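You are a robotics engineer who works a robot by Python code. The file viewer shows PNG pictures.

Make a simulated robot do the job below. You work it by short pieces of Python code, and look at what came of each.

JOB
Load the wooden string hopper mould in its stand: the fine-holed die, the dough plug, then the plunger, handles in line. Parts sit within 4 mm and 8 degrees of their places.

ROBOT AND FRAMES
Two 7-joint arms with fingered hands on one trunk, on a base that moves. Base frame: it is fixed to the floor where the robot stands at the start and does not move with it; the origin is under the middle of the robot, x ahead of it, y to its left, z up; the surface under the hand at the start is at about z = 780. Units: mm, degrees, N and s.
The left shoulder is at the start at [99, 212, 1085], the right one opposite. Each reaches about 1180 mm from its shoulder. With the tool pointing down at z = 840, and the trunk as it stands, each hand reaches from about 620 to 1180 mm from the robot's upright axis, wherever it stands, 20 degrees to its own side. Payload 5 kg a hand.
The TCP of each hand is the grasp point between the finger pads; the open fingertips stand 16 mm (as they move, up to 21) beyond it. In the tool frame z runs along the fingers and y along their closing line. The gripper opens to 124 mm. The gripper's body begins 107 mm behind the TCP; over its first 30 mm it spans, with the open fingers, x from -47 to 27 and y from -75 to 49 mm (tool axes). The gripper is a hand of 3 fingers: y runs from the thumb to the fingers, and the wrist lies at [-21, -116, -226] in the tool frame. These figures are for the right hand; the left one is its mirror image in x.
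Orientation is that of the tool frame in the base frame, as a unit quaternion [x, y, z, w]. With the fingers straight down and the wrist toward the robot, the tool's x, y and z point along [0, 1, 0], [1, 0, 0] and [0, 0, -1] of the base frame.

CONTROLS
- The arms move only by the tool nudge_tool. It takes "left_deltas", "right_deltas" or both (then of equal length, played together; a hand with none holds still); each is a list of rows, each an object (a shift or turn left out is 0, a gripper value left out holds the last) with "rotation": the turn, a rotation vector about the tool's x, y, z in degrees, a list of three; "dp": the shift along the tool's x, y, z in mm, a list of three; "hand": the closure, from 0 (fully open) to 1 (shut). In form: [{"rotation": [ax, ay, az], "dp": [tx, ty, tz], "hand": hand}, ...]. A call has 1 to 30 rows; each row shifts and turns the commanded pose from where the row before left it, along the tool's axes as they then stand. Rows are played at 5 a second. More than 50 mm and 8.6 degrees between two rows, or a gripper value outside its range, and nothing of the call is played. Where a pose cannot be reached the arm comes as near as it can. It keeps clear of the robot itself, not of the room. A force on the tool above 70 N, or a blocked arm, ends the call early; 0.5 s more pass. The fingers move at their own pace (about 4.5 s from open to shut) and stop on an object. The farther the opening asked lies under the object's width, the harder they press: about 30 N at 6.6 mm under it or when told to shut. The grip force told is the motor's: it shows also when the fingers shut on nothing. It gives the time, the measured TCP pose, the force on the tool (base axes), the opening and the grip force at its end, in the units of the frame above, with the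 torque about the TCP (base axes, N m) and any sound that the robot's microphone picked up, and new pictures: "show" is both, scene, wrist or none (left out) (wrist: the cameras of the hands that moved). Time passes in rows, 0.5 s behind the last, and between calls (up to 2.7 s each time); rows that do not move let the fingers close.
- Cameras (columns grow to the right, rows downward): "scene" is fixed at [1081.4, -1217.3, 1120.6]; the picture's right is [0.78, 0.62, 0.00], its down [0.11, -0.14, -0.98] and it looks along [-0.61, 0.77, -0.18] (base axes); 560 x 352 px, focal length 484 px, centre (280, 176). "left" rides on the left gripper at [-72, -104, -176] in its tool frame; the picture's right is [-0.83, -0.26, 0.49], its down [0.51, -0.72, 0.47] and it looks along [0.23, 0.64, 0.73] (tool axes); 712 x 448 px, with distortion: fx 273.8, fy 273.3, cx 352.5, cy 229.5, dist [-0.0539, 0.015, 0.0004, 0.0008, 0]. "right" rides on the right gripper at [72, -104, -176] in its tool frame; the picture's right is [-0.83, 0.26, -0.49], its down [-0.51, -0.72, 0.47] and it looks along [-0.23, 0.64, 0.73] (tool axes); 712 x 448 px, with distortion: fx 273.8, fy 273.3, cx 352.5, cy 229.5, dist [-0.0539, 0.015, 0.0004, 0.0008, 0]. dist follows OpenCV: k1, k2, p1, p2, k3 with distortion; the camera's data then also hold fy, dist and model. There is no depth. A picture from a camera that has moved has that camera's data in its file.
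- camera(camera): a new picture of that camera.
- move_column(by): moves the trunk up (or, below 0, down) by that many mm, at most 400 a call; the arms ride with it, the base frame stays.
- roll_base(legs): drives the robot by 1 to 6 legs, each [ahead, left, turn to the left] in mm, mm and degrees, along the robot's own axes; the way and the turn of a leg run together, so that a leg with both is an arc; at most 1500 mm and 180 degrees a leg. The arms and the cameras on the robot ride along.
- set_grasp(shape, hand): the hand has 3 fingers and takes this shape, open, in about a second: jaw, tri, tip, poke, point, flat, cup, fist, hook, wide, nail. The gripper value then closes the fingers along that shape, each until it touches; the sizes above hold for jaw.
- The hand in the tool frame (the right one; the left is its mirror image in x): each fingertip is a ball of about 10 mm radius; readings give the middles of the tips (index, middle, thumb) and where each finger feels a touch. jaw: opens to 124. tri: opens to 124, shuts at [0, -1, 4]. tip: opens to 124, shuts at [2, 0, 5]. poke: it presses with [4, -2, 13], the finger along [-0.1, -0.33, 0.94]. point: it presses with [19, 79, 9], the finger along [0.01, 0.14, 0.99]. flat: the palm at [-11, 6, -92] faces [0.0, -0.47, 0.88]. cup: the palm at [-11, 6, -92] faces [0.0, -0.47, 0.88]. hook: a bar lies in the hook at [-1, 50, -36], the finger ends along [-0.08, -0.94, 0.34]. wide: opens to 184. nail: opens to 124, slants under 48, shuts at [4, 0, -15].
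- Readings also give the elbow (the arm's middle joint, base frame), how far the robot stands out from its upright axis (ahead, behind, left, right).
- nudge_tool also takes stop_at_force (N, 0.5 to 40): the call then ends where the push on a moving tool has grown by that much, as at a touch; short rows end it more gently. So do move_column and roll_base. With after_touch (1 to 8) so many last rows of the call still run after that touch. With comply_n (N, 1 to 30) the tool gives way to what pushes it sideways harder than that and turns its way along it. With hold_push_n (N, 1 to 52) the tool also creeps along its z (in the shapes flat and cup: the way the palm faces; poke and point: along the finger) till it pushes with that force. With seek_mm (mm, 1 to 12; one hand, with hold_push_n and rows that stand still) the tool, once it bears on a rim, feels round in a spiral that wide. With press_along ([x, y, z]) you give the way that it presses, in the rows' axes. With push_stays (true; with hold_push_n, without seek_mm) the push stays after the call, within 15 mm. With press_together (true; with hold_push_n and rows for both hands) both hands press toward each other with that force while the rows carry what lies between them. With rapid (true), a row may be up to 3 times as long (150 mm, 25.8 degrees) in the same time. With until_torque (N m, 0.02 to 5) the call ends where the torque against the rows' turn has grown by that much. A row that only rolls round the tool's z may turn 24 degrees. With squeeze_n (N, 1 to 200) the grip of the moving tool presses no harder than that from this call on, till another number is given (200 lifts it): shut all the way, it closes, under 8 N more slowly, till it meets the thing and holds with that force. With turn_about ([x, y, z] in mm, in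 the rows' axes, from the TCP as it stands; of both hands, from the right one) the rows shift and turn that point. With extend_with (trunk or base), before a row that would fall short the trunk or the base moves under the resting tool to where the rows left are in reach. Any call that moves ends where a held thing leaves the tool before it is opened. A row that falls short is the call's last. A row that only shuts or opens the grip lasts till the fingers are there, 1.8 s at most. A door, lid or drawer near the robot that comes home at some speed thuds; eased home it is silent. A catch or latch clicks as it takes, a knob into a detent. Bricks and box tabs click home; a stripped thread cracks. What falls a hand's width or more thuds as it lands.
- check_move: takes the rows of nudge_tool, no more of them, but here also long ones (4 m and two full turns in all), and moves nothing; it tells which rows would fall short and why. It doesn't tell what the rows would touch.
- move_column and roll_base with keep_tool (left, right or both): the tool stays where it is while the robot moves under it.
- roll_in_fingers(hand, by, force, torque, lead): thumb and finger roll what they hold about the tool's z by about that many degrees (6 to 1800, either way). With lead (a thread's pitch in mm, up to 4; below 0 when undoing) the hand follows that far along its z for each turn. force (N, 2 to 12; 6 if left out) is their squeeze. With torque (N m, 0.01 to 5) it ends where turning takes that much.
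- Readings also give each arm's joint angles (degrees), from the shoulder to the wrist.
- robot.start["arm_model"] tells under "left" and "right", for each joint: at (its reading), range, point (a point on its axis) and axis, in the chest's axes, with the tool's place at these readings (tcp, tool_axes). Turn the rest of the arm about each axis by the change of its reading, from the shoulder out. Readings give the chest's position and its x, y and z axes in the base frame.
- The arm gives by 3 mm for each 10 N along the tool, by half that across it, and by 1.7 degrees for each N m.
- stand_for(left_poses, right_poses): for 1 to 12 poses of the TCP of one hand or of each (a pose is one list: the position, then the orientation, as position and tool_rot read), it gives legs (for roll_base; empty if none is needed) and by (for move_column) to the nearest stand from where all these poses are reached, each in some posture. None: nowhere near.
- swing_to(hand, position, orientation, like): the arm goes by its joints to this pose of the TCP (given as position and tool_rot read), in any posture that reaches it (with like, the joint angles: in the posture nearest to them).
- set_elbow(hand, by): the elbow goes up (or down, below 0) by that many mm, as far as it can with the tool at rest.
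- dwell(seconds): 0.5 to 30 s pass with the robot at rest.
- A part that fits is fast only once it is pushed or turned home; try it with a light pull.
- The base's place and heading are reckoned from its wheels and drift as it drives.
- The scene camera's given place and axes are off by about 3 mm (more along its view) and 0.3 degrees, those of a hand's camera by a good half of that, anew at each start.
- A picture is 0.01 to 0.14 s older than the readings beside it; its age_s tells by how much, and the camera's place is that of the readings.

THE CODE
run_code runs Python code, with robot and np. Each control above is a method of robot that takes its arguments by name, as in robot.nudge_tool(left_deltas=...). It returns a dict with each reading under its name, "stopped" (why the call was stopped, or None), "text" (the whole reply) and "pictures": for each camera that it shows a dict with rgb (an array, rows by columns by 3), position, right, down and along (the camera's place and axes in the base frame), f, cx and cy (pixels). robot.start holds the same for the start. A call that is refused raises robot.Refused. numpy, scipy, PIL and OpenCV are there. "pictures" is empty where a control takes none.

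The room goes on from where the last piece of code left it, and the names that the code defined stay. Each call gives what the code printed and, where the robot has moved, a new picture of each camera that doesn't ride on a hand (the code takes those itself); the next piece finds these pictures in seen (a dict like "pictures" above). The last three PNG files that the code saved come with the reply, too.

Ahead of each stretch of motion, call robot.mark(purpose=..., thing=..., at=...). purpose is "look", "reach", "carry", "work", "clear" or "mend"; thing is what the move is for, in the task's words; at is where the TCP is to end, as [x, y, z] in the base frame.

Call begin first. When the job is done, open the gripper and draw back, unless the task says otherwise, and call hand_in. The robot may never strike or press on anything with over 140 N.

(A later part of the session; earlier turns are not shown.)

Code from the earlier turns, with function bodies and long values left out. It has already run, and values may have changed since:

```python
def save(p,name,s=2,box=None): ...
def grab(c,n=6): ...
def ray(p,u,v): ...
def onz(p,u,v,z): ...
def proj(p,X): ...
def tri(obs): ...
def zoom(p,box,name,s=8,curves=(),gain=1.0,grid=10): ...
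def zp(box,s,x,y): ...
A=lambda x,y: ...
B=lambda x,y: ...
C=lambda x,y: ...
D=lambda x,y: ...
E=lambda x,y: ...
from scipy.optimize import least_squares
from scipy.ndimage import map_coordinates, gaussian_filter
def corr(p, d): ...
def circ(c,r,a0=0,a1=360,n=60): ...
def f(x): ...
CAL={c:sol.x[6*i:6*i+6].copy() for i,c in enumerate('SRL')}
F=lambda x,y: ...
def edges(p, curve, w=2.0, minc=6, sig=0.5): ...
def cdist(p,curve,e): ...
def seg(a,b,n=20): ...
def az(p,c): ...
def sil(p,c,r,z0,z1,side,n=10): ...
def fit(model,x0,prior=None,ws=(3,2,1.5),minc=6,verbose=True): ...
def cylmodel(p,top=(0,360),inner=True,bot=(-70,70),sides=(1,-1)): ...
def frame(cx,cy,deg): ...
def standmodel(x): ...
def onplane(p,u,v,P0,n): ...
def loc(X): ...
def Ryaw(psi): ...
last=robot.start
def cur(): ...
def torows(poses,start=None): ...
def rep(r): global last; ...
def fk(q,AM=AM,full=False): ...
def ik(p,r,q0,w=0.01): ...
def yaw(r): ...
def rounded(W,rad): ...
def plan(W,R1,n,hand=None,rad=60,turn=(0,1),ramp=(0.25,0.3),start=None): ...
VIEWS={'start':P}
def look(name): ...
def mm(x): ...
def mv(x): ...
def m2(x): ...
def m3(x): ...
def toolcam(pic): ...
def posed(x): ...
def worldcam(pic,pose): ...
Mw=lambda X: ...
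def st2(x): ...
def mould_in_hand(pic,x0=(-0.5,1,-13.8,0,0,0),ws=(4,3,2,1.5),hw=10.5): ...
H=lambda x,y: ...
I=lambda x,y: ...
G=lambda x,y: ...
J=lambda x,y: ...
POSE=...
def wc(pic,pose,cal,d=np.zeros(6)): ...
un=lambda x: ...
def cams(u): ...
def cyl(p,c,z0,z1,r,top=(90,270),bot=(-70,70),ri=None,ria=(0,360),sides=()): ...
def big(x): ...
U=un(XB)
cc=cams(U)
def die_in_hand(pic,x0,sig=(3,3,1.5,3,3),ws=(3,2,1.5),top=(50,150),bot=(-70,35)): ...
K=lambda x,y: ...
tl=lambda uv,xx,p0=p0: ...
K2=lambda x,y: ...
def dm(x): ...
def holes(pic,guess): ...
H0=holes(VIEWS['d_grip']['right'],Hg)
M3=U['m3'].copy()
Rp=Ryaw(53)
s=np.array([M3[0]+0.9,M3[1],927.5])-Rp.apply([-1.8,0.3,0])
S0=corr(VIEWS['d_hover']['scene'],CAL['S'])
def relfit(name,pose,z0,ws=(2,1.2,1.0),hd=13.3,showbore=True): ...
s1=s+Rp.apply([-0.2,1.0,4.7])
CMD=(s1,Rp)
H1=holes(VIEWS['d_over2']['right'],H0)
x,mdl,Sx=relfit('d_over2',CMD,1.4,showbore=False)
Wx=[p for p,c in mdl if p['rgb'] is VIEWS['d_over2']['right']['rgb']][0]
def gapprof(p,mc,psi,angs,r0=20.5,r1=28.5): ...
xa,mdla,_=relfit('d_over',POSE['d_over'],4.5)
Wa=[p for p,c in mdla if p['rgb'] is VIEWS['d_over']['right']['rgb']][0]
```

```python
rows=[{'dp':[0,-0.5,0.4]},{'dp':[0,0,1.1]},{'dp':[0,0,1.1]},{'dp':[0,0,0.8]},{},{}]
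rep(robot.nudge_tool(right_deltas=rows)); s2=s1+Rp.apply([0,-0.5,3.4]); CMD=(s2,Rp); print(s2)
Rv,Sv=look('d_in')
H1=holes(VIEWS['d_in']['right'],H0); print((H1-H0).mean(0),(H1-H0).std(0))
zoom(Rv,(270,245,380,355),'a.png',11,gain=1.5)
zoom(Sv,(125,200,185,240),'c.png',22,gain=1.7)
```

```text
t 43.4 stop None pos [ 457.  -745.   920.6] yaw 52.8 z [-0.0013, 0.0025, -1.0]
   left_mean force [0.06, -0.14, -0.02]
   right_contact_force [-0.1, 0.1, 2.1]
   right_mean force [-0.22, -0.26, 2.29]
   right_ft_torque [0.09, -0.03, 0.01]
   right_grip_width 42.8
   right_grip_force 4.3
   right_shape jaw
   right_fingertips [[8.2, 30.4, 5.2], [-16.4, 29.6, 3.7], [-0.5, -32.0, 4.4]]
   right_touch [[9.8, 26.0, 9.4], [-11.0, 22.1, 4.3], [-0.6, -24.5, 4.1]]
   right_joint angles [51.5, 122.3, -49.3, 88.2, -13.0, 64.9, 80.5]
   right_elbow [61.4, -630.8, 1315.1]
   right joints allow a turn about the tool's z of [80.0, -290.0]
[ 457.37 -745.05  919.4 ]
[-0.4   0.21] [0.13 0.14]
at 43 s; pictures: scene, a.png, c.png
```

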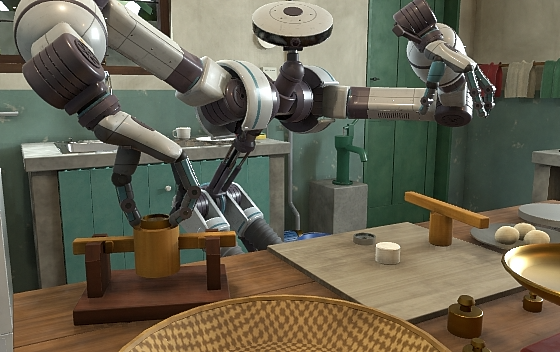

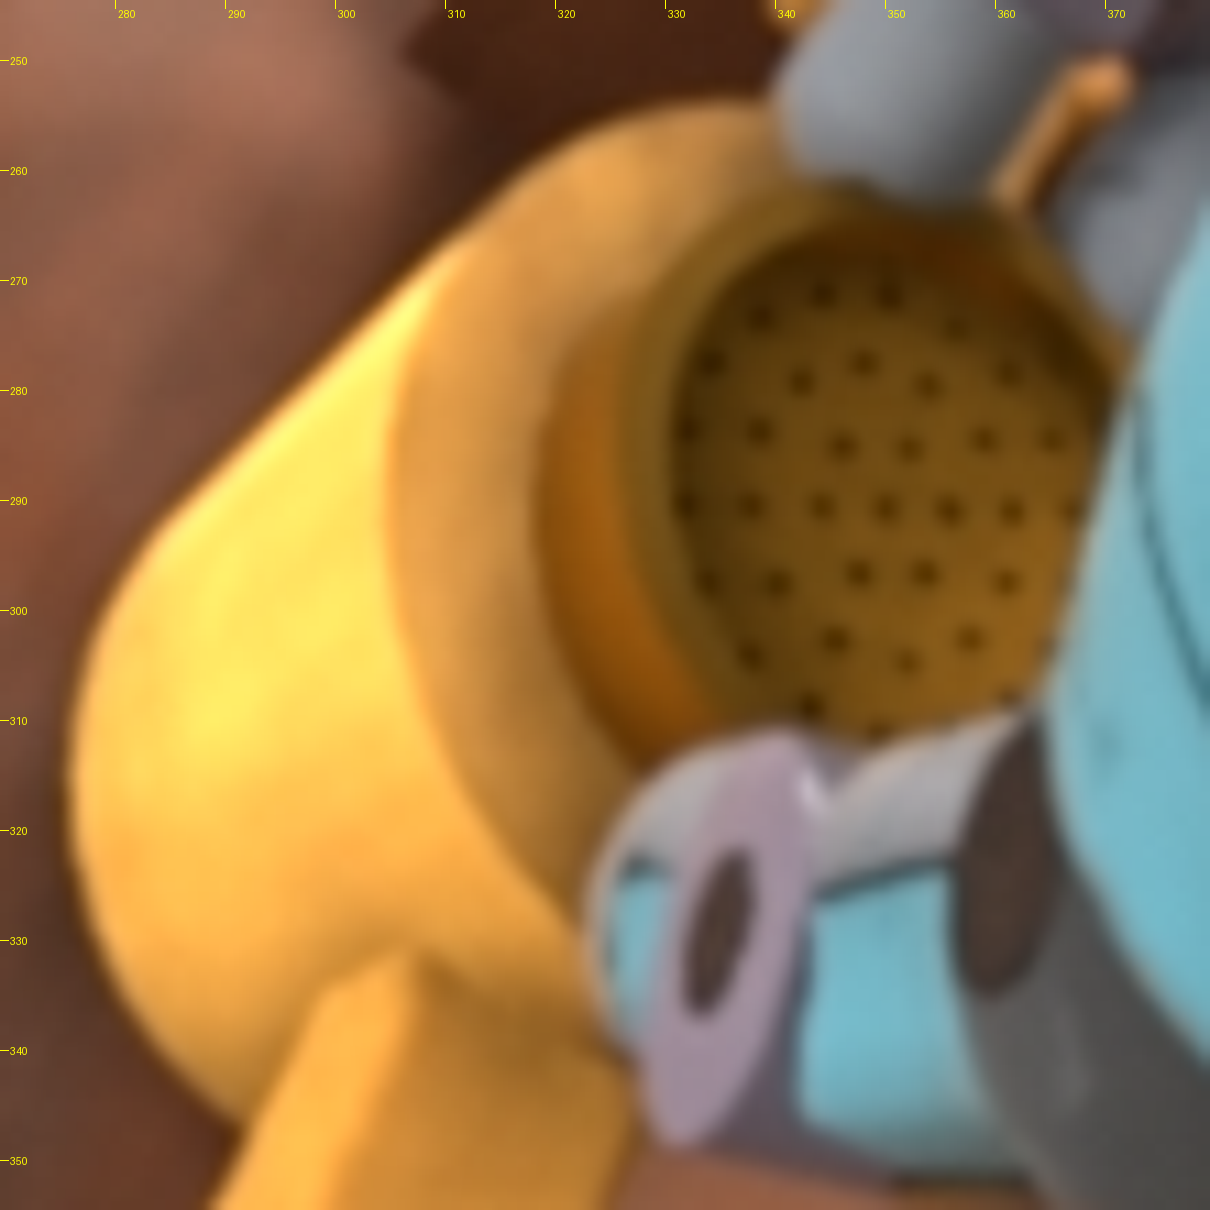

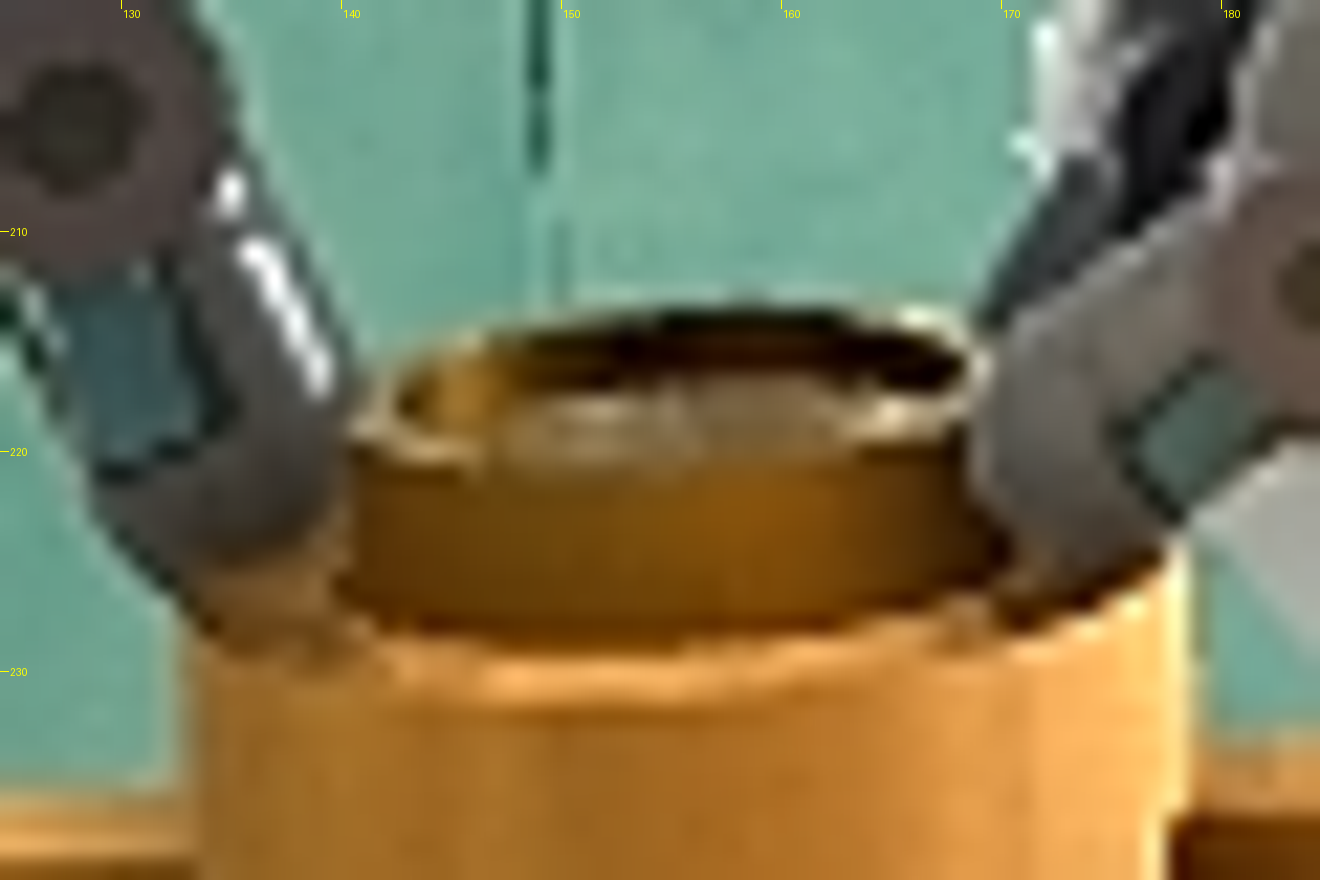

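```python
robot.mark(purpose='clear',thing='fine-holed die',at=[s2[0],s2[1],975])
rep(robot.nudge_tool(right_deltas=[{'dp':[0,0,-0.6]},{'hand':0.56},{}])); s2=s2+[0,0,0.6]; CMD=(s2,Rp)
Rv,Sv=look('d_rel')
zoom(Rv,(270,225,400,355),'a.png',9,gain=2.2)
zoom(Sv,(115,195,195,285),'c.png',12,gain=1.7)
```

```text
t 45.1 stop None pos [ 456.8 -744.5  919.7] yaw 52.8 z [-0.0019, 0.0006, -1.0]
   left_mean force [0.29, 0.33, -0.04]
   right_contact_force [-0.1, 0.1, 1.2]
   right_mean force [-0.23, -0.08, 0.64]
   right_ft_torque [0.06, -0.06, -0.02]
   right_grip_width 54.7
   right_grip_force 0.0
   right_shape jaw
   right_fingertips [[8.0, 36.3, 3.5], [-15.7, 36.3, 3.5], [0.7, -38.3, 3.7]]
   right_touch [None, [-11.0, 32.8, 15.0], None]
   right_joint angles [51.5, 122.3, -49.3, 88.3, -13.1, 64.8, 80.5]
   right_elbow [61.4, -630.8, 1315.1]
   right joints allow a turn about the tool's z of [80.0, -290.0]
at 45 s; pictures: scene, a.png, c.png
```

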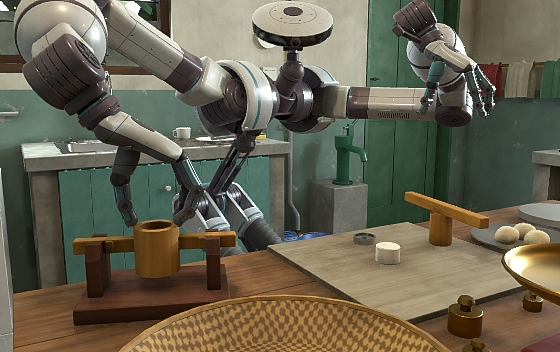

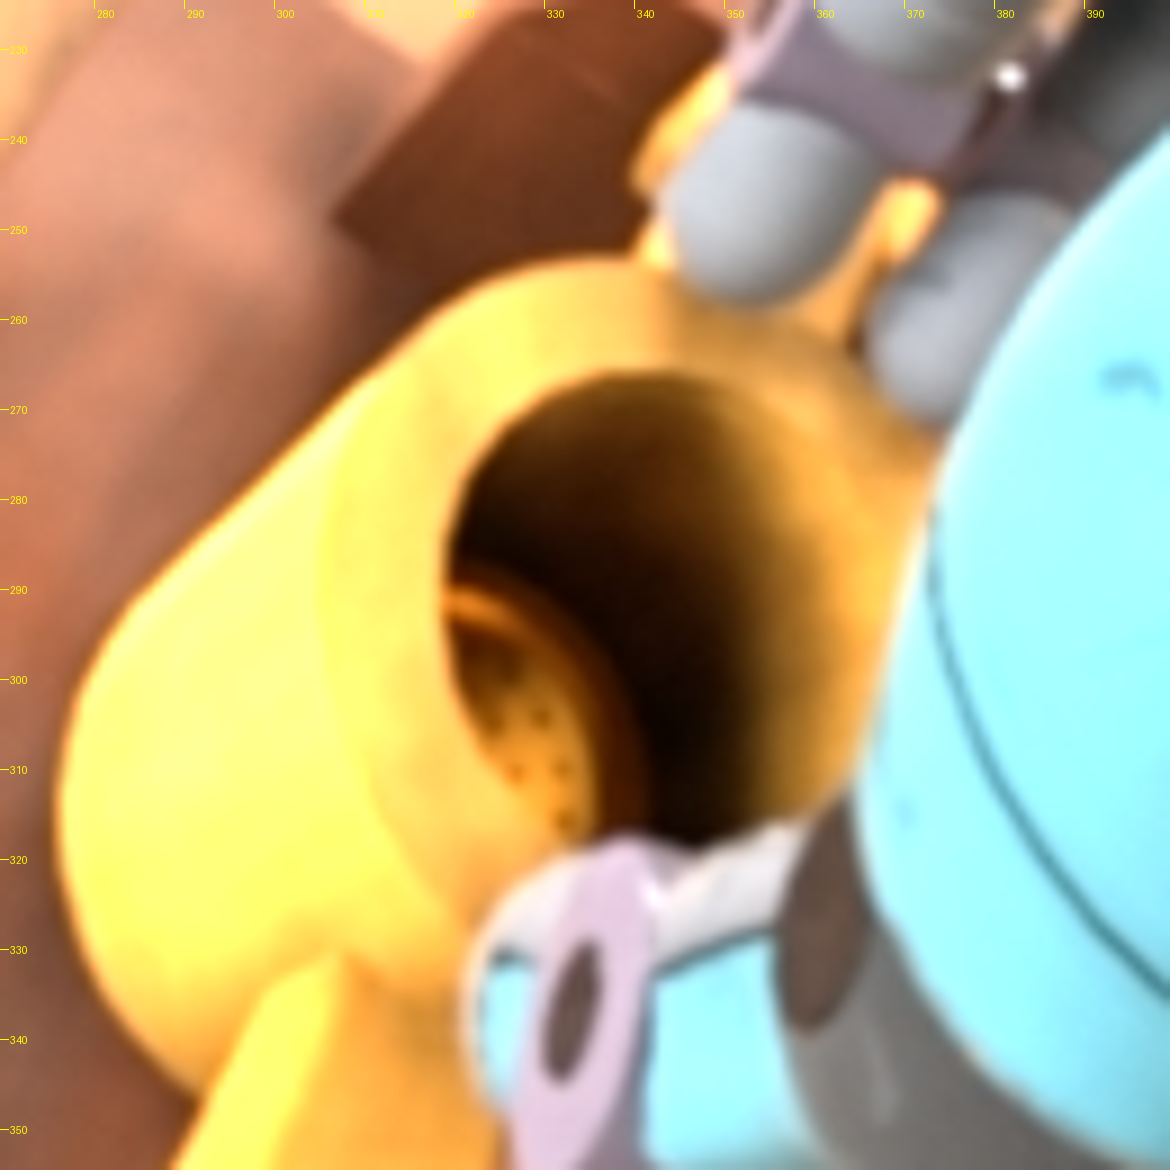

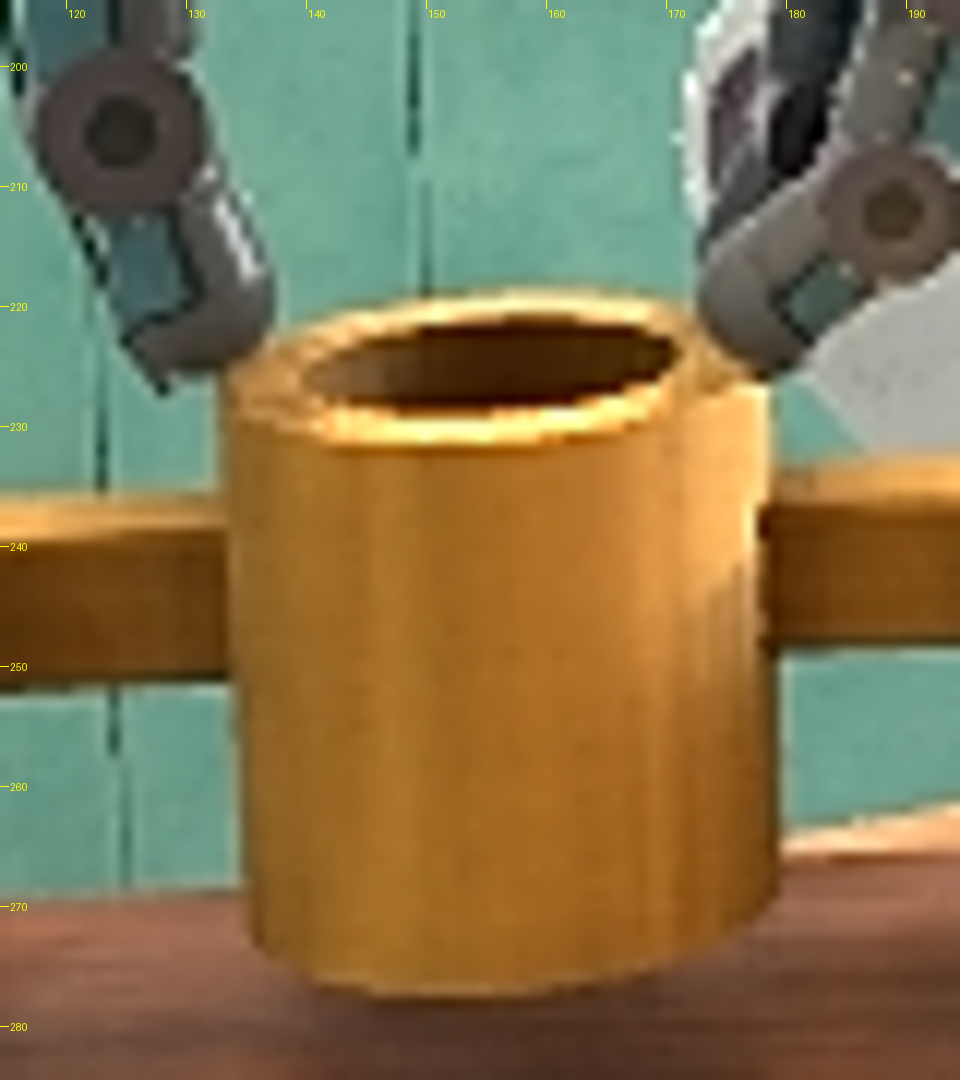

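```python
up=s2+[12,19,55]
robot.mark(purpose='clear',thing='fine-holed die',at=up.tolist())
POSE['d_rel']=CMD
rep(robot.nudge_tool(right_deltas=plan([s2+[0,0,35],up],Rp,4,hand=(0.56,0.52),start=CMD,rad=25,ramp=(0.5,0.2)))); CMD=(up,Rp)
Rv,Sv=look('d_up'); POSE['d_up']=CMD
def mouthcam(name,ria=(0,360)):
    def m(d):
        Wx=wc(VIEWS[name]['right'],POSE[name],CAL['R'],np.r_[d,0,0,0]); return cyl(Wx,M3,M3[2]-75.3,M3[2],36,top=(200,270),bot=(-70,0),ri=24.7,ria=ria)
    d=fit(m,[-0.3,0,-0.9],prior=lambda d:(d-[-0.3,0,-0.9])/0.7); return m(d)[0][0]
W1=mouthcam('d_rel',(-140,0)); W2=mouthcam('d_up',(-140,60))
zoom(W1,(305,260,375,330),'a.png',14,gain=3,curves=[circ(M3-[0,0,d],24.4) for d in (45,56)])
zoom(W2,(280,275,360,355),'b.png',14,gain=3,curves=[circ(M3-[0,0,d],24.4) for d in (45,56)])
zoom(cc['m_hover'],(290,270,360,340),'c.png',14,gain=4,curves=[circ([*U['m1'],U['zb'][0]+d],25) for d in (5,15)])
```

```text
max step 23.5 0.0
t 46.4 stop None pos [ 468.  -726.   975.6] yaw 52.8 z [-0.0019, 0.0006, -1.0]
   right_contact_force [0.3, 0.0, 0.1]
   right_ft_torque [0.05, 0.03, -0.03]
   right_grip_width 58.8
   right_grip_force 0.1
   right_shape jaw
   right_fingertips [[8.7, 40.0, 5.1], [-15.8, 39.3, 4.3], [-0.2, -40.1, 3.8]]
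   right_joint angles [51.5, 125.7, -45.2, 89.3, -12.6, 67.2, 84.7]
   right_elbow [57.3, -617.4, 1340.8]
   right joints allow a turn about the tool's z of [70.0, -290.0]
fit [-0.37  0.27 -0.91] rms px 0.27 [18, 16, 40]
fit [-1.22 -0.26 -0.27] rms px 0.31 [17, 16, 38]
at 46 s; pictures: scene, a.png, b.png, c.png
```

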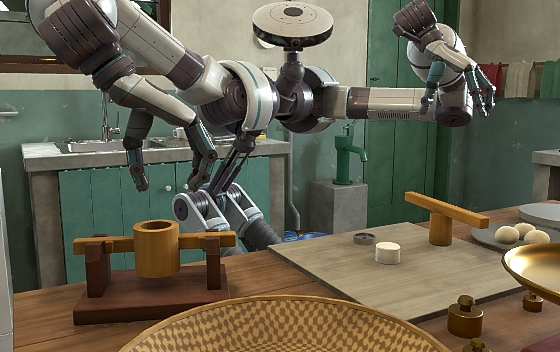

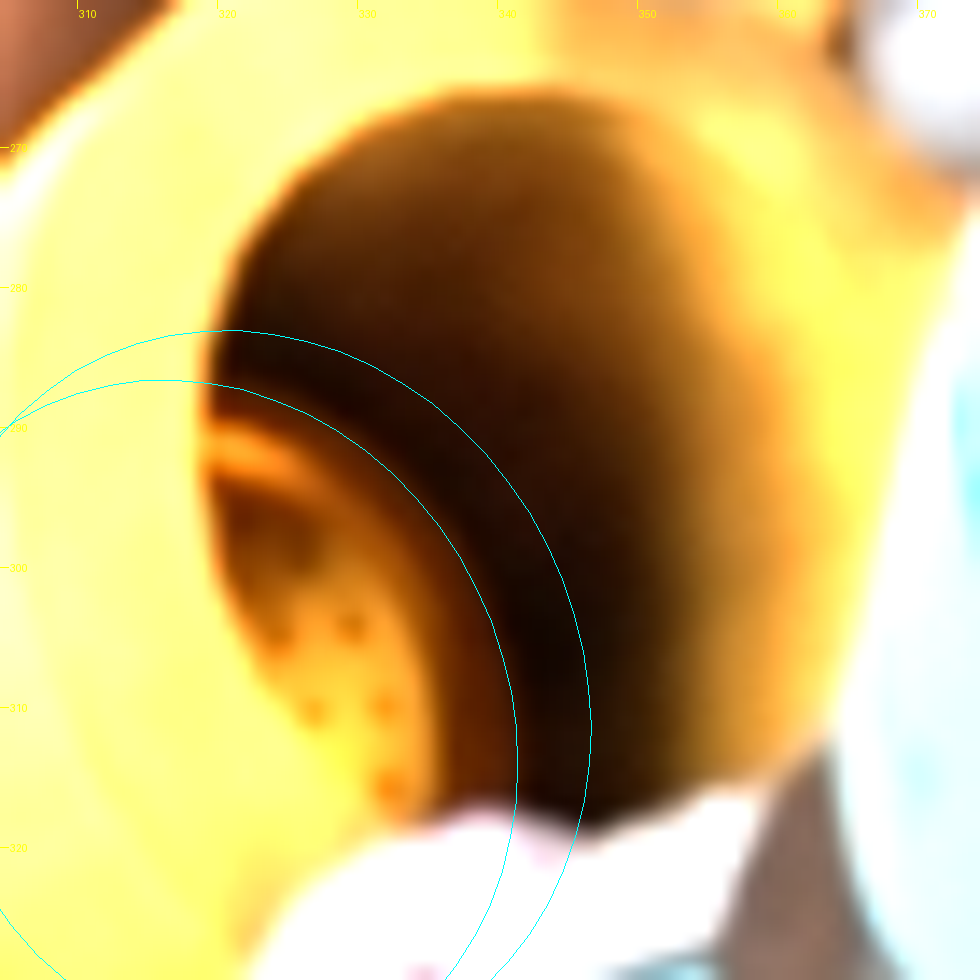

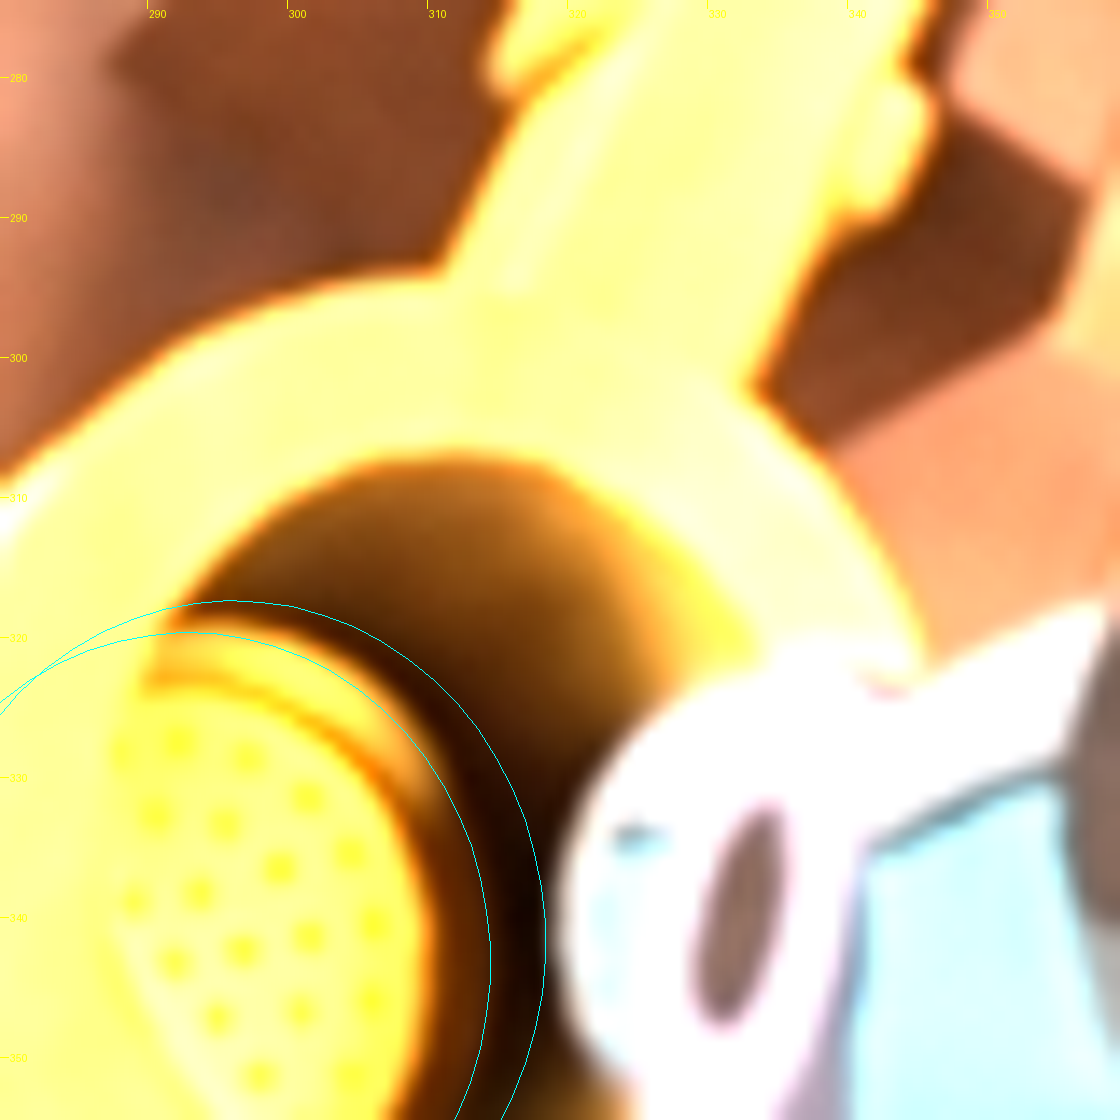

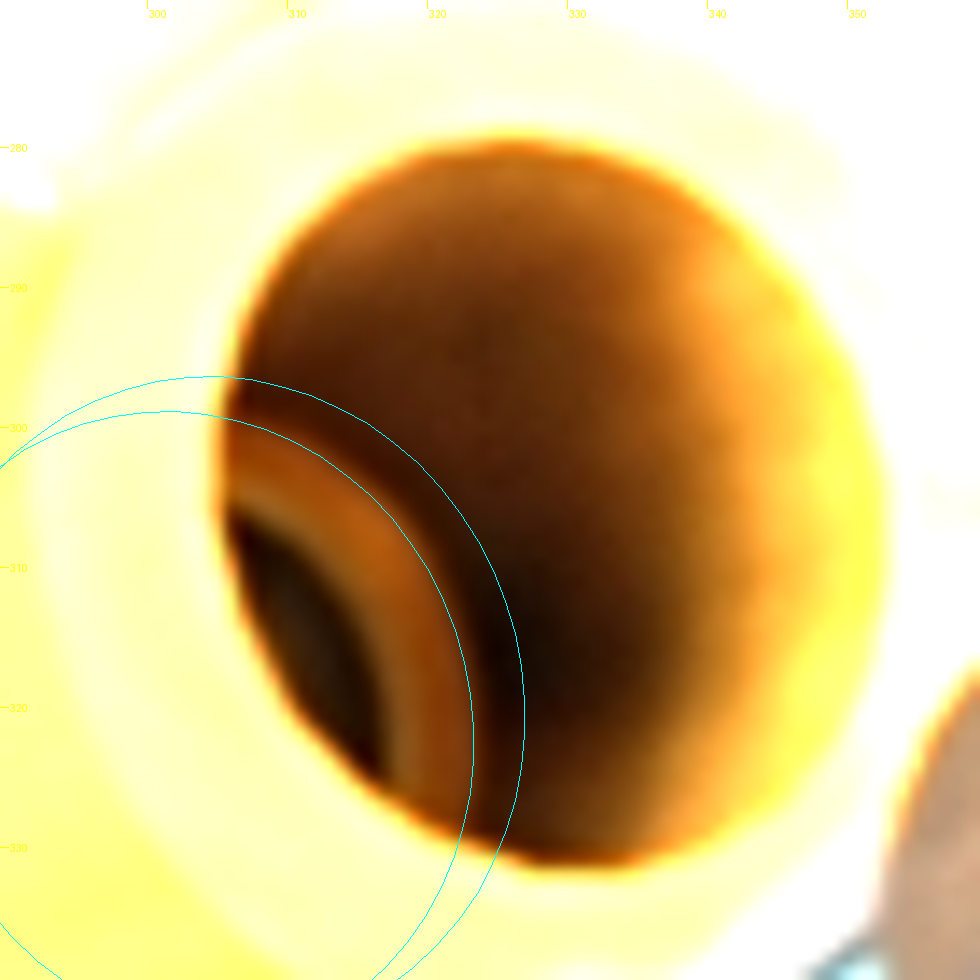

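```python
gp=np.array([U['plug'][0]+1.2,U['plug'][1]-0.5,818.5])+Rp.apply([1.7,0,0])
robot.mark(purpose='reach',thing='dough plug',at=gp.tolist())
rows=plan([gp+[-25,-38,120],gp+[0,0,40],gp],Rp,19,hand=0.52,start=CMD,rad=[110,25],ramp=(0.15,0.45))
rep(robot.nudge_tool(right_deltas=rows)); CMD=(gp,Rp); print(gp)
Rv,Sv=look('p_low'); POSE['p_low']=CMD
def plug_in_hand(pic,x0,sig=(3,3,.5,.01,.01),ws=(3,2,1.5)):
    Tc=toolcam(pic); x0=np.array(x0,float)
    def m(x):
        F=posed(np.r_[x,0]); return [(Tc,F(c)) for c in [circ([0,0,0],22.96,35,115,30),circ([0,0,30.2],22.96,-60,25,30),seg([22.96*np.cos(.44),22.96*np.sin(.44),4],[22.96*np.cos(.44),22.96*np.sin(.44),27],12)]]
    x=fit(m,x0,prior=lambda x:(x-x0)/sig,ws=ws,minc=3); return Tc,x,[c for _,c in m(x)]
Tc,x,cs=plug_in_hand(VIEWS['p_low']['right'],[-1.7,0,-2,0,0])
zoom(Tc,(295,225,400,345),'a.png',9,gain=1.2,curves=cs+[[t] for t in last['right_fingertips']])
zoom(Sv,(345,215,435,280),'c.png',14,gain=1.3)
```

```text
max step 36.9 0.0
t 50.5 stop None pos [ 691.4 -376.1  818.7] yaw 52.8 z [-0.0019, 0.0006, -1.0]
   right_contact_force [-0.3, -0.2, 0.0]
   right_ft_torque [-0.01, 0.05, 0.02]
   right_grip_width 58.9
   right_grip_force 0.0
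   right_shape jaw
   right_fingertips [[8.7, 40.0, 5.1], [-15.8, 39.3, 4.3], [-0.2, -40.1, 3.8]]
   right_joint angles [1.6, 131.7, 2.8, 107.2, -7.8, 24.4, 102.8]
   right_elbow [310.3, -566.8, 1328.4]
   right joints allow a turn about the tool's z of [190.0, -320.0]
[ 692.15 -377.23  818.5 ]
fit [-2.95  0.05 -1.24 -0.    0.  ] rms px 0.41 [30, 30, 12]
at 51 s; pictures: scene, a.png, c.png
```

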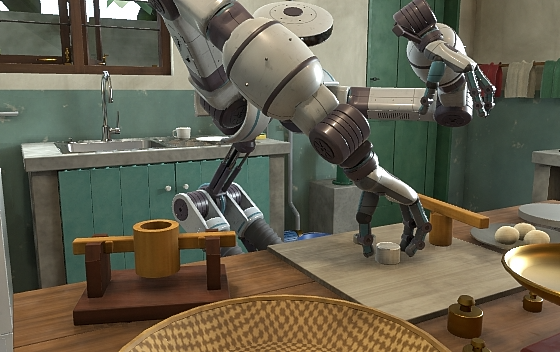

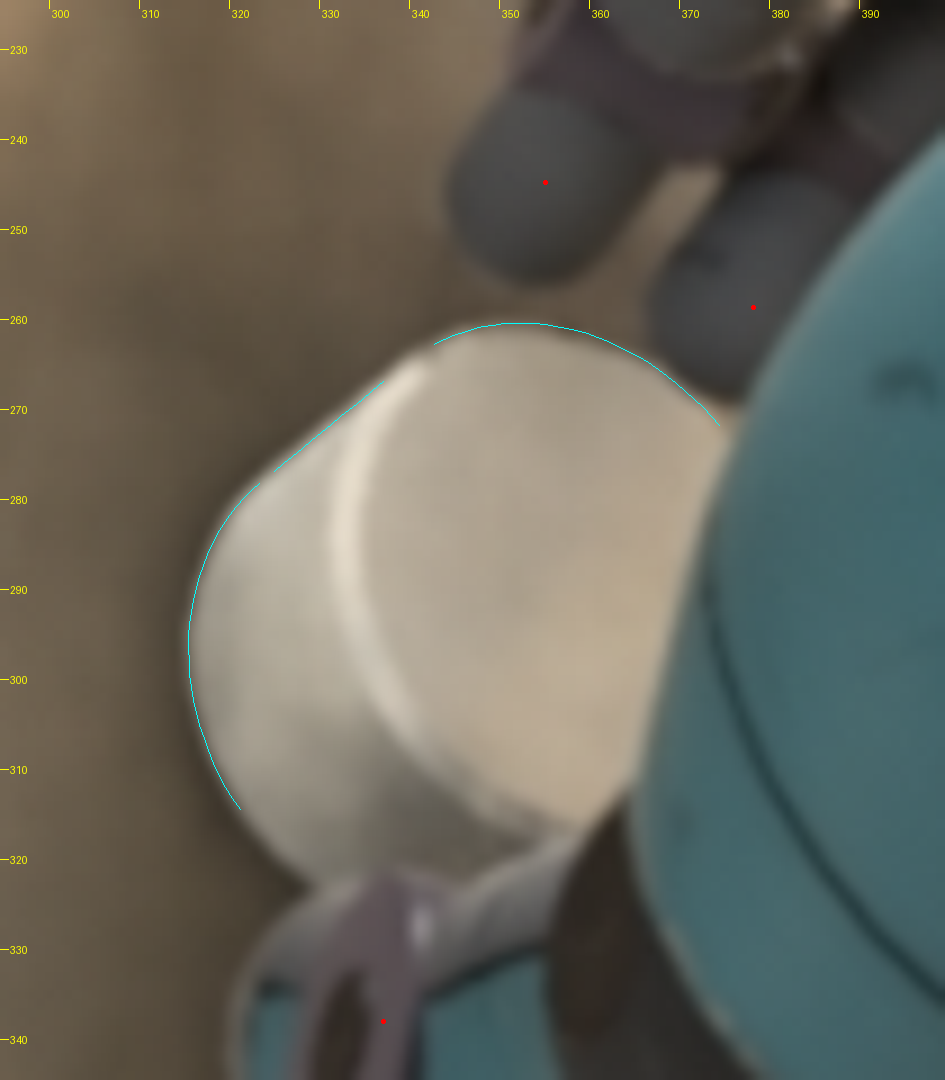

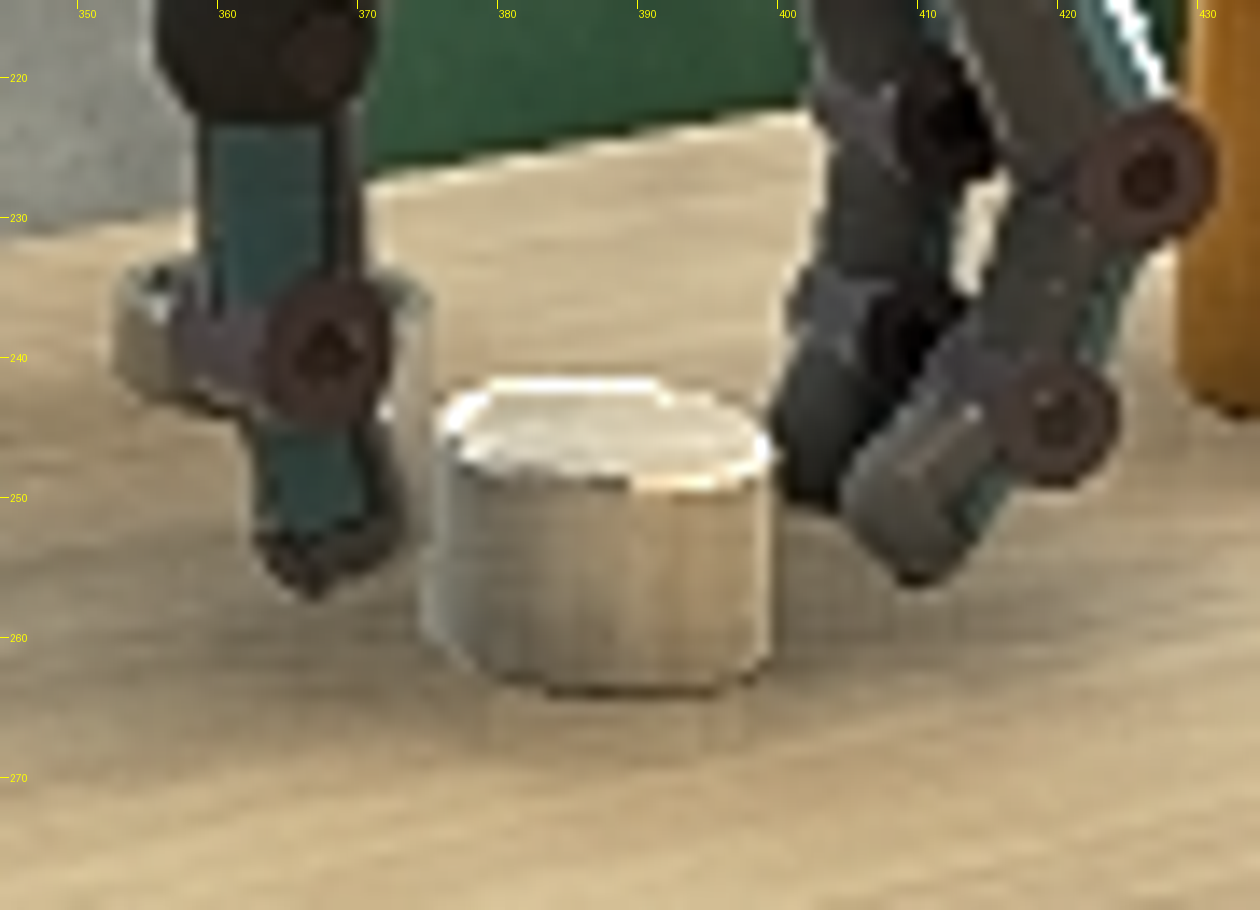

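```python
gp=gp+Rp.apply([-1,0,0])
rep(robot.nudge_tool(right_deltas=[{'dp':[-1,0,0],'hand':0.57},{'hand':0.715},{'hand':0.715}],squeeze_n=4)); CMD=(gp,Rp)
Rv,Sv=look('p_grip'); Tc,x,cs=plug_in_hand(VIEWS['p_grip']['right'],[-2,0,-1.3,0,0])
if last.get('right_touch') and all(t is not None for t in last['right_touch']) and last['right_grip_force']>2.5 and abs(x[0]+2)<2.5:
    robot.mark(purpose='carry',thing='dough plug',at=[457.4,-745,923])
    g2=gp+[0,0,24]
    rep(robot.nudge_tool(right_deltas=plan([g2],Rp,3,start=CMD,ramp=(0.5,0.2)))); CMD=(g2,Rp)
    Rv,Sv=look('p_lift'); Tc,x,cs=plug_in_hand(VIEWS['p_lift']['right'],x)
zoom(Tc,(295,225,400,345),'a.png',9,gain=1.2,curves=cs)
zoom(Sv,(345,205,435,270),'c.png',14,gain=1.3)
```

```text
t 52.4 stop None pos [ 690.8 -377.3  818. ] yaw 52.8 z [-0.0019, 0.0006, -1.0]
   left_mean force [0.17, 0.27, 0.21]
   right_contact_force [0.0, 0.5, 0.3]
   right_mean force [0.22, 0.31, 0.2]
   right_ft_torque [-0.01, -0.02, 0.01]
   right_grip_width 41.4
   right_grip_force 3.4
   right_shape jaw
   right_fingertips [[8.9, 30.1, 4.6], [-15.4, 28.6, 4.5], [-0.3, -32.6, 2.6]]
   right_touch [[6.7, 22.7, 5.2], [-11.6, 20.7, 3.6], [-0.4, -22.6, 3.5]]
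   right_joint angles [1.6, 131.6, 2.9, 107.0, -7.8, 24.4, 102.7]
   right_elbow [310.3, -566.8, 1328.4]
   right joints allow a turn about the tool's z of [190.0, -320.0]
fit [-1.79  2.11 -1.06  0.   -0.  ] rms px 0.29 [30, 30, 12]
max step 11.1 0.0
t 53.4 stop None pos [ 691.7 -377.1  842.4] yaw 52.8 z [0.0, 0.0, -1.0]
   right_contact_force [-0.5, -0.2, -0.7]
   right_ft_torque [-0.03, 0.02, -0.03]
   right_grip_width 41.1
   right_grip_force 3.9
   right_shape jaw
   right_fingertips [[8.9, 30.1, 4.6], [-15.8, 29.6, 5.2], [-0.3, -32.6, 2.6]]
   right_touch [[6.2, 21.2, 4.9], [-10.6, 20.8, 3.9], [-0.1, -23.2, 3.1]]
   right_joint angles [4.4, 132.7, 1.8, 107.2, -7.3, 26.2, 103.6]
   right_elbow [296.1, -563.0, 1344.4]
   right joints allow a turn about the tool's z of [40.0, -320.0]
fit [-1.76  2.25 -0.81  0.   -0.  ] rms px 0.26 [29, 30, 12]
at 53 s; pictures: scene, a.png, c.png
```

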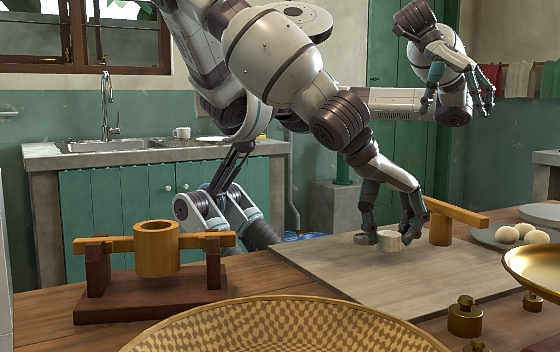

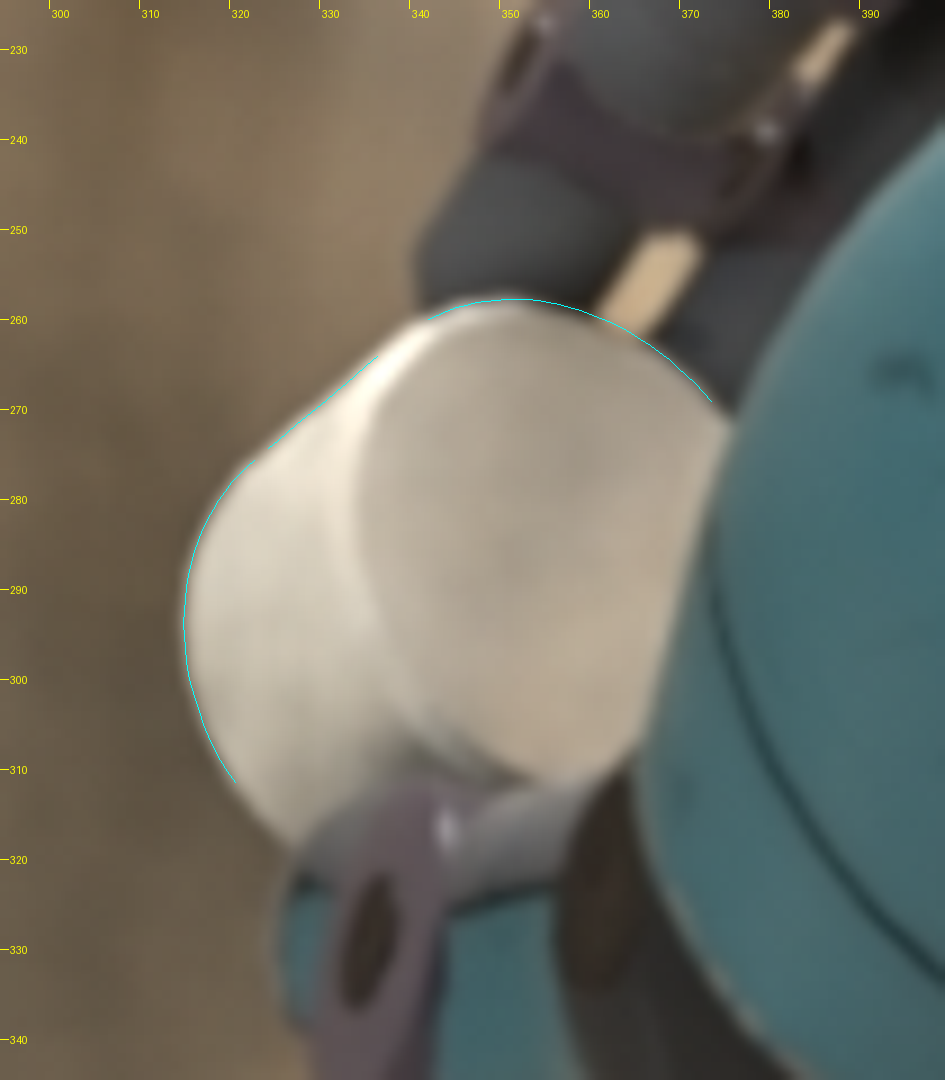

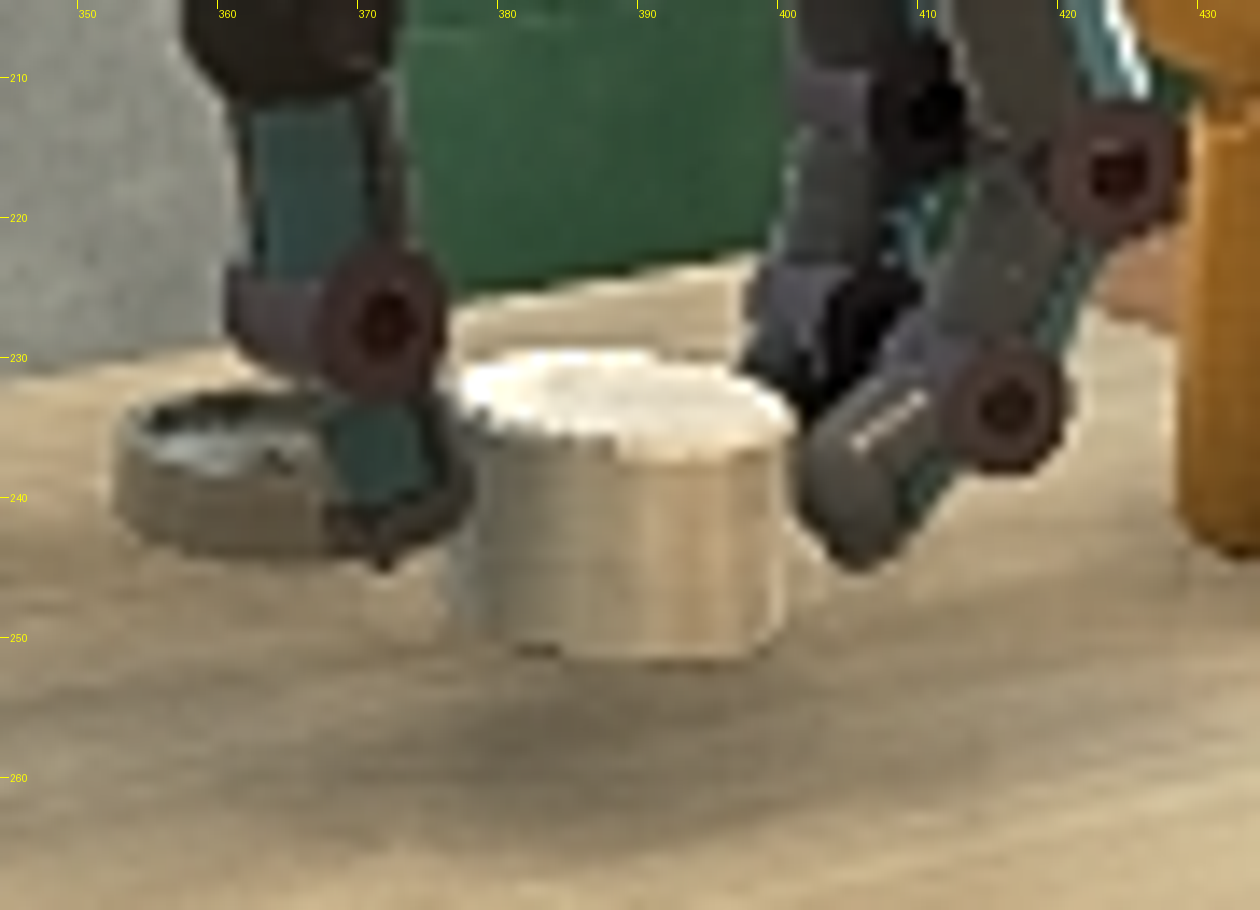

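```python
sp=np.array([457.37,-745.05,940])+Rp.apply([0,-2.0,0])
robot.mark(purpose='carry',thing='dough plug',at=[sp[0],sp[1],922])
rows=plan([g2+[-25,-40,128],[sp[0],sp[1],972],sp],Rp,20,start=CMD,rad=[110,45],ramp=(0.2,0.4))
rep(robot.nudge_tool(right_deltas=rows)); CMD=(sp,Rp); print(sp)
Rv,Sv=look('p_over'); POSE['p_over']=CMD
Tc,x,cs=plug_in_hand(VIEWS['p_over']['right'],x,ws=(2,1.5))
def mould_rel(pic,x0,sig=(2,2,.3)):
    Tc=toolcam(pic); x0=np.array(x0,float)
    m=lambda x:[(Tc,c) for c in [circ(x,36,35,70,20),circ(x,36,-55,15,30),circ(x+[0,0,75.3],36,-60,25,30)]]
    x=fit(m,x0,prior=lambda x:(x-x0)/sig,minc=3); return x,[c for _,c in m(x)]
xm,cm=mould_rel(VIEWS['p_over']['right'],[-1.8,2.2,34.7])
print('plug rel mouth',x[:2]-xm[:2])
zoom(Tc,(265,235,390,360),'a.png',9,gain=1.3,curves=cs+cm)
zoom(Sv,(120,185,195,245),'c.png',16,gain=1.4)
```

```text
max step 37.1 0.0
t 57.6 stop None pos [ 455.  -746.1  941.1] yaw 52.8 z [-0.0019, 0.0006, -1.0]
   right_contact_force [0.1, -0.3, -0.2]
   right_ft_torque [-0.04, 0.01, -0.03]
   right_grip_width 40.8
   right_grip_force 3.9
   right_shape jaw
   right_fingertips [[8.9, 30.1, 4.6], [-15.8, 29.6, 5.2], [-0.3, -32.6, 2.6]]
   right_touch [[7.0, 22.1, 5.2], [-10.3, 20.5, 3.6], [0.0, -22.7, 4.5]]
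   right_joint angles [52.6, 123.1, -48.7, 87.9, -13.5, 66.6, 81.8]
   right_elbow [53.7, -627.9, 1324.0]
   right joints allow a turn about the tool's z of [80.0, -290.0]
[ 456.17 -746.65  940.  ]
fit [-1.38  1.61 -1.02  0.   -0.  ] rms px 0.15 [30, 30, 12]
fit [-1.85  1.48 34.69] rms px 0.28 [18, 27, 30]
plug rel mouth [0.47 0.13]
at 58 s; pictures: scene, a.png, c.png
```

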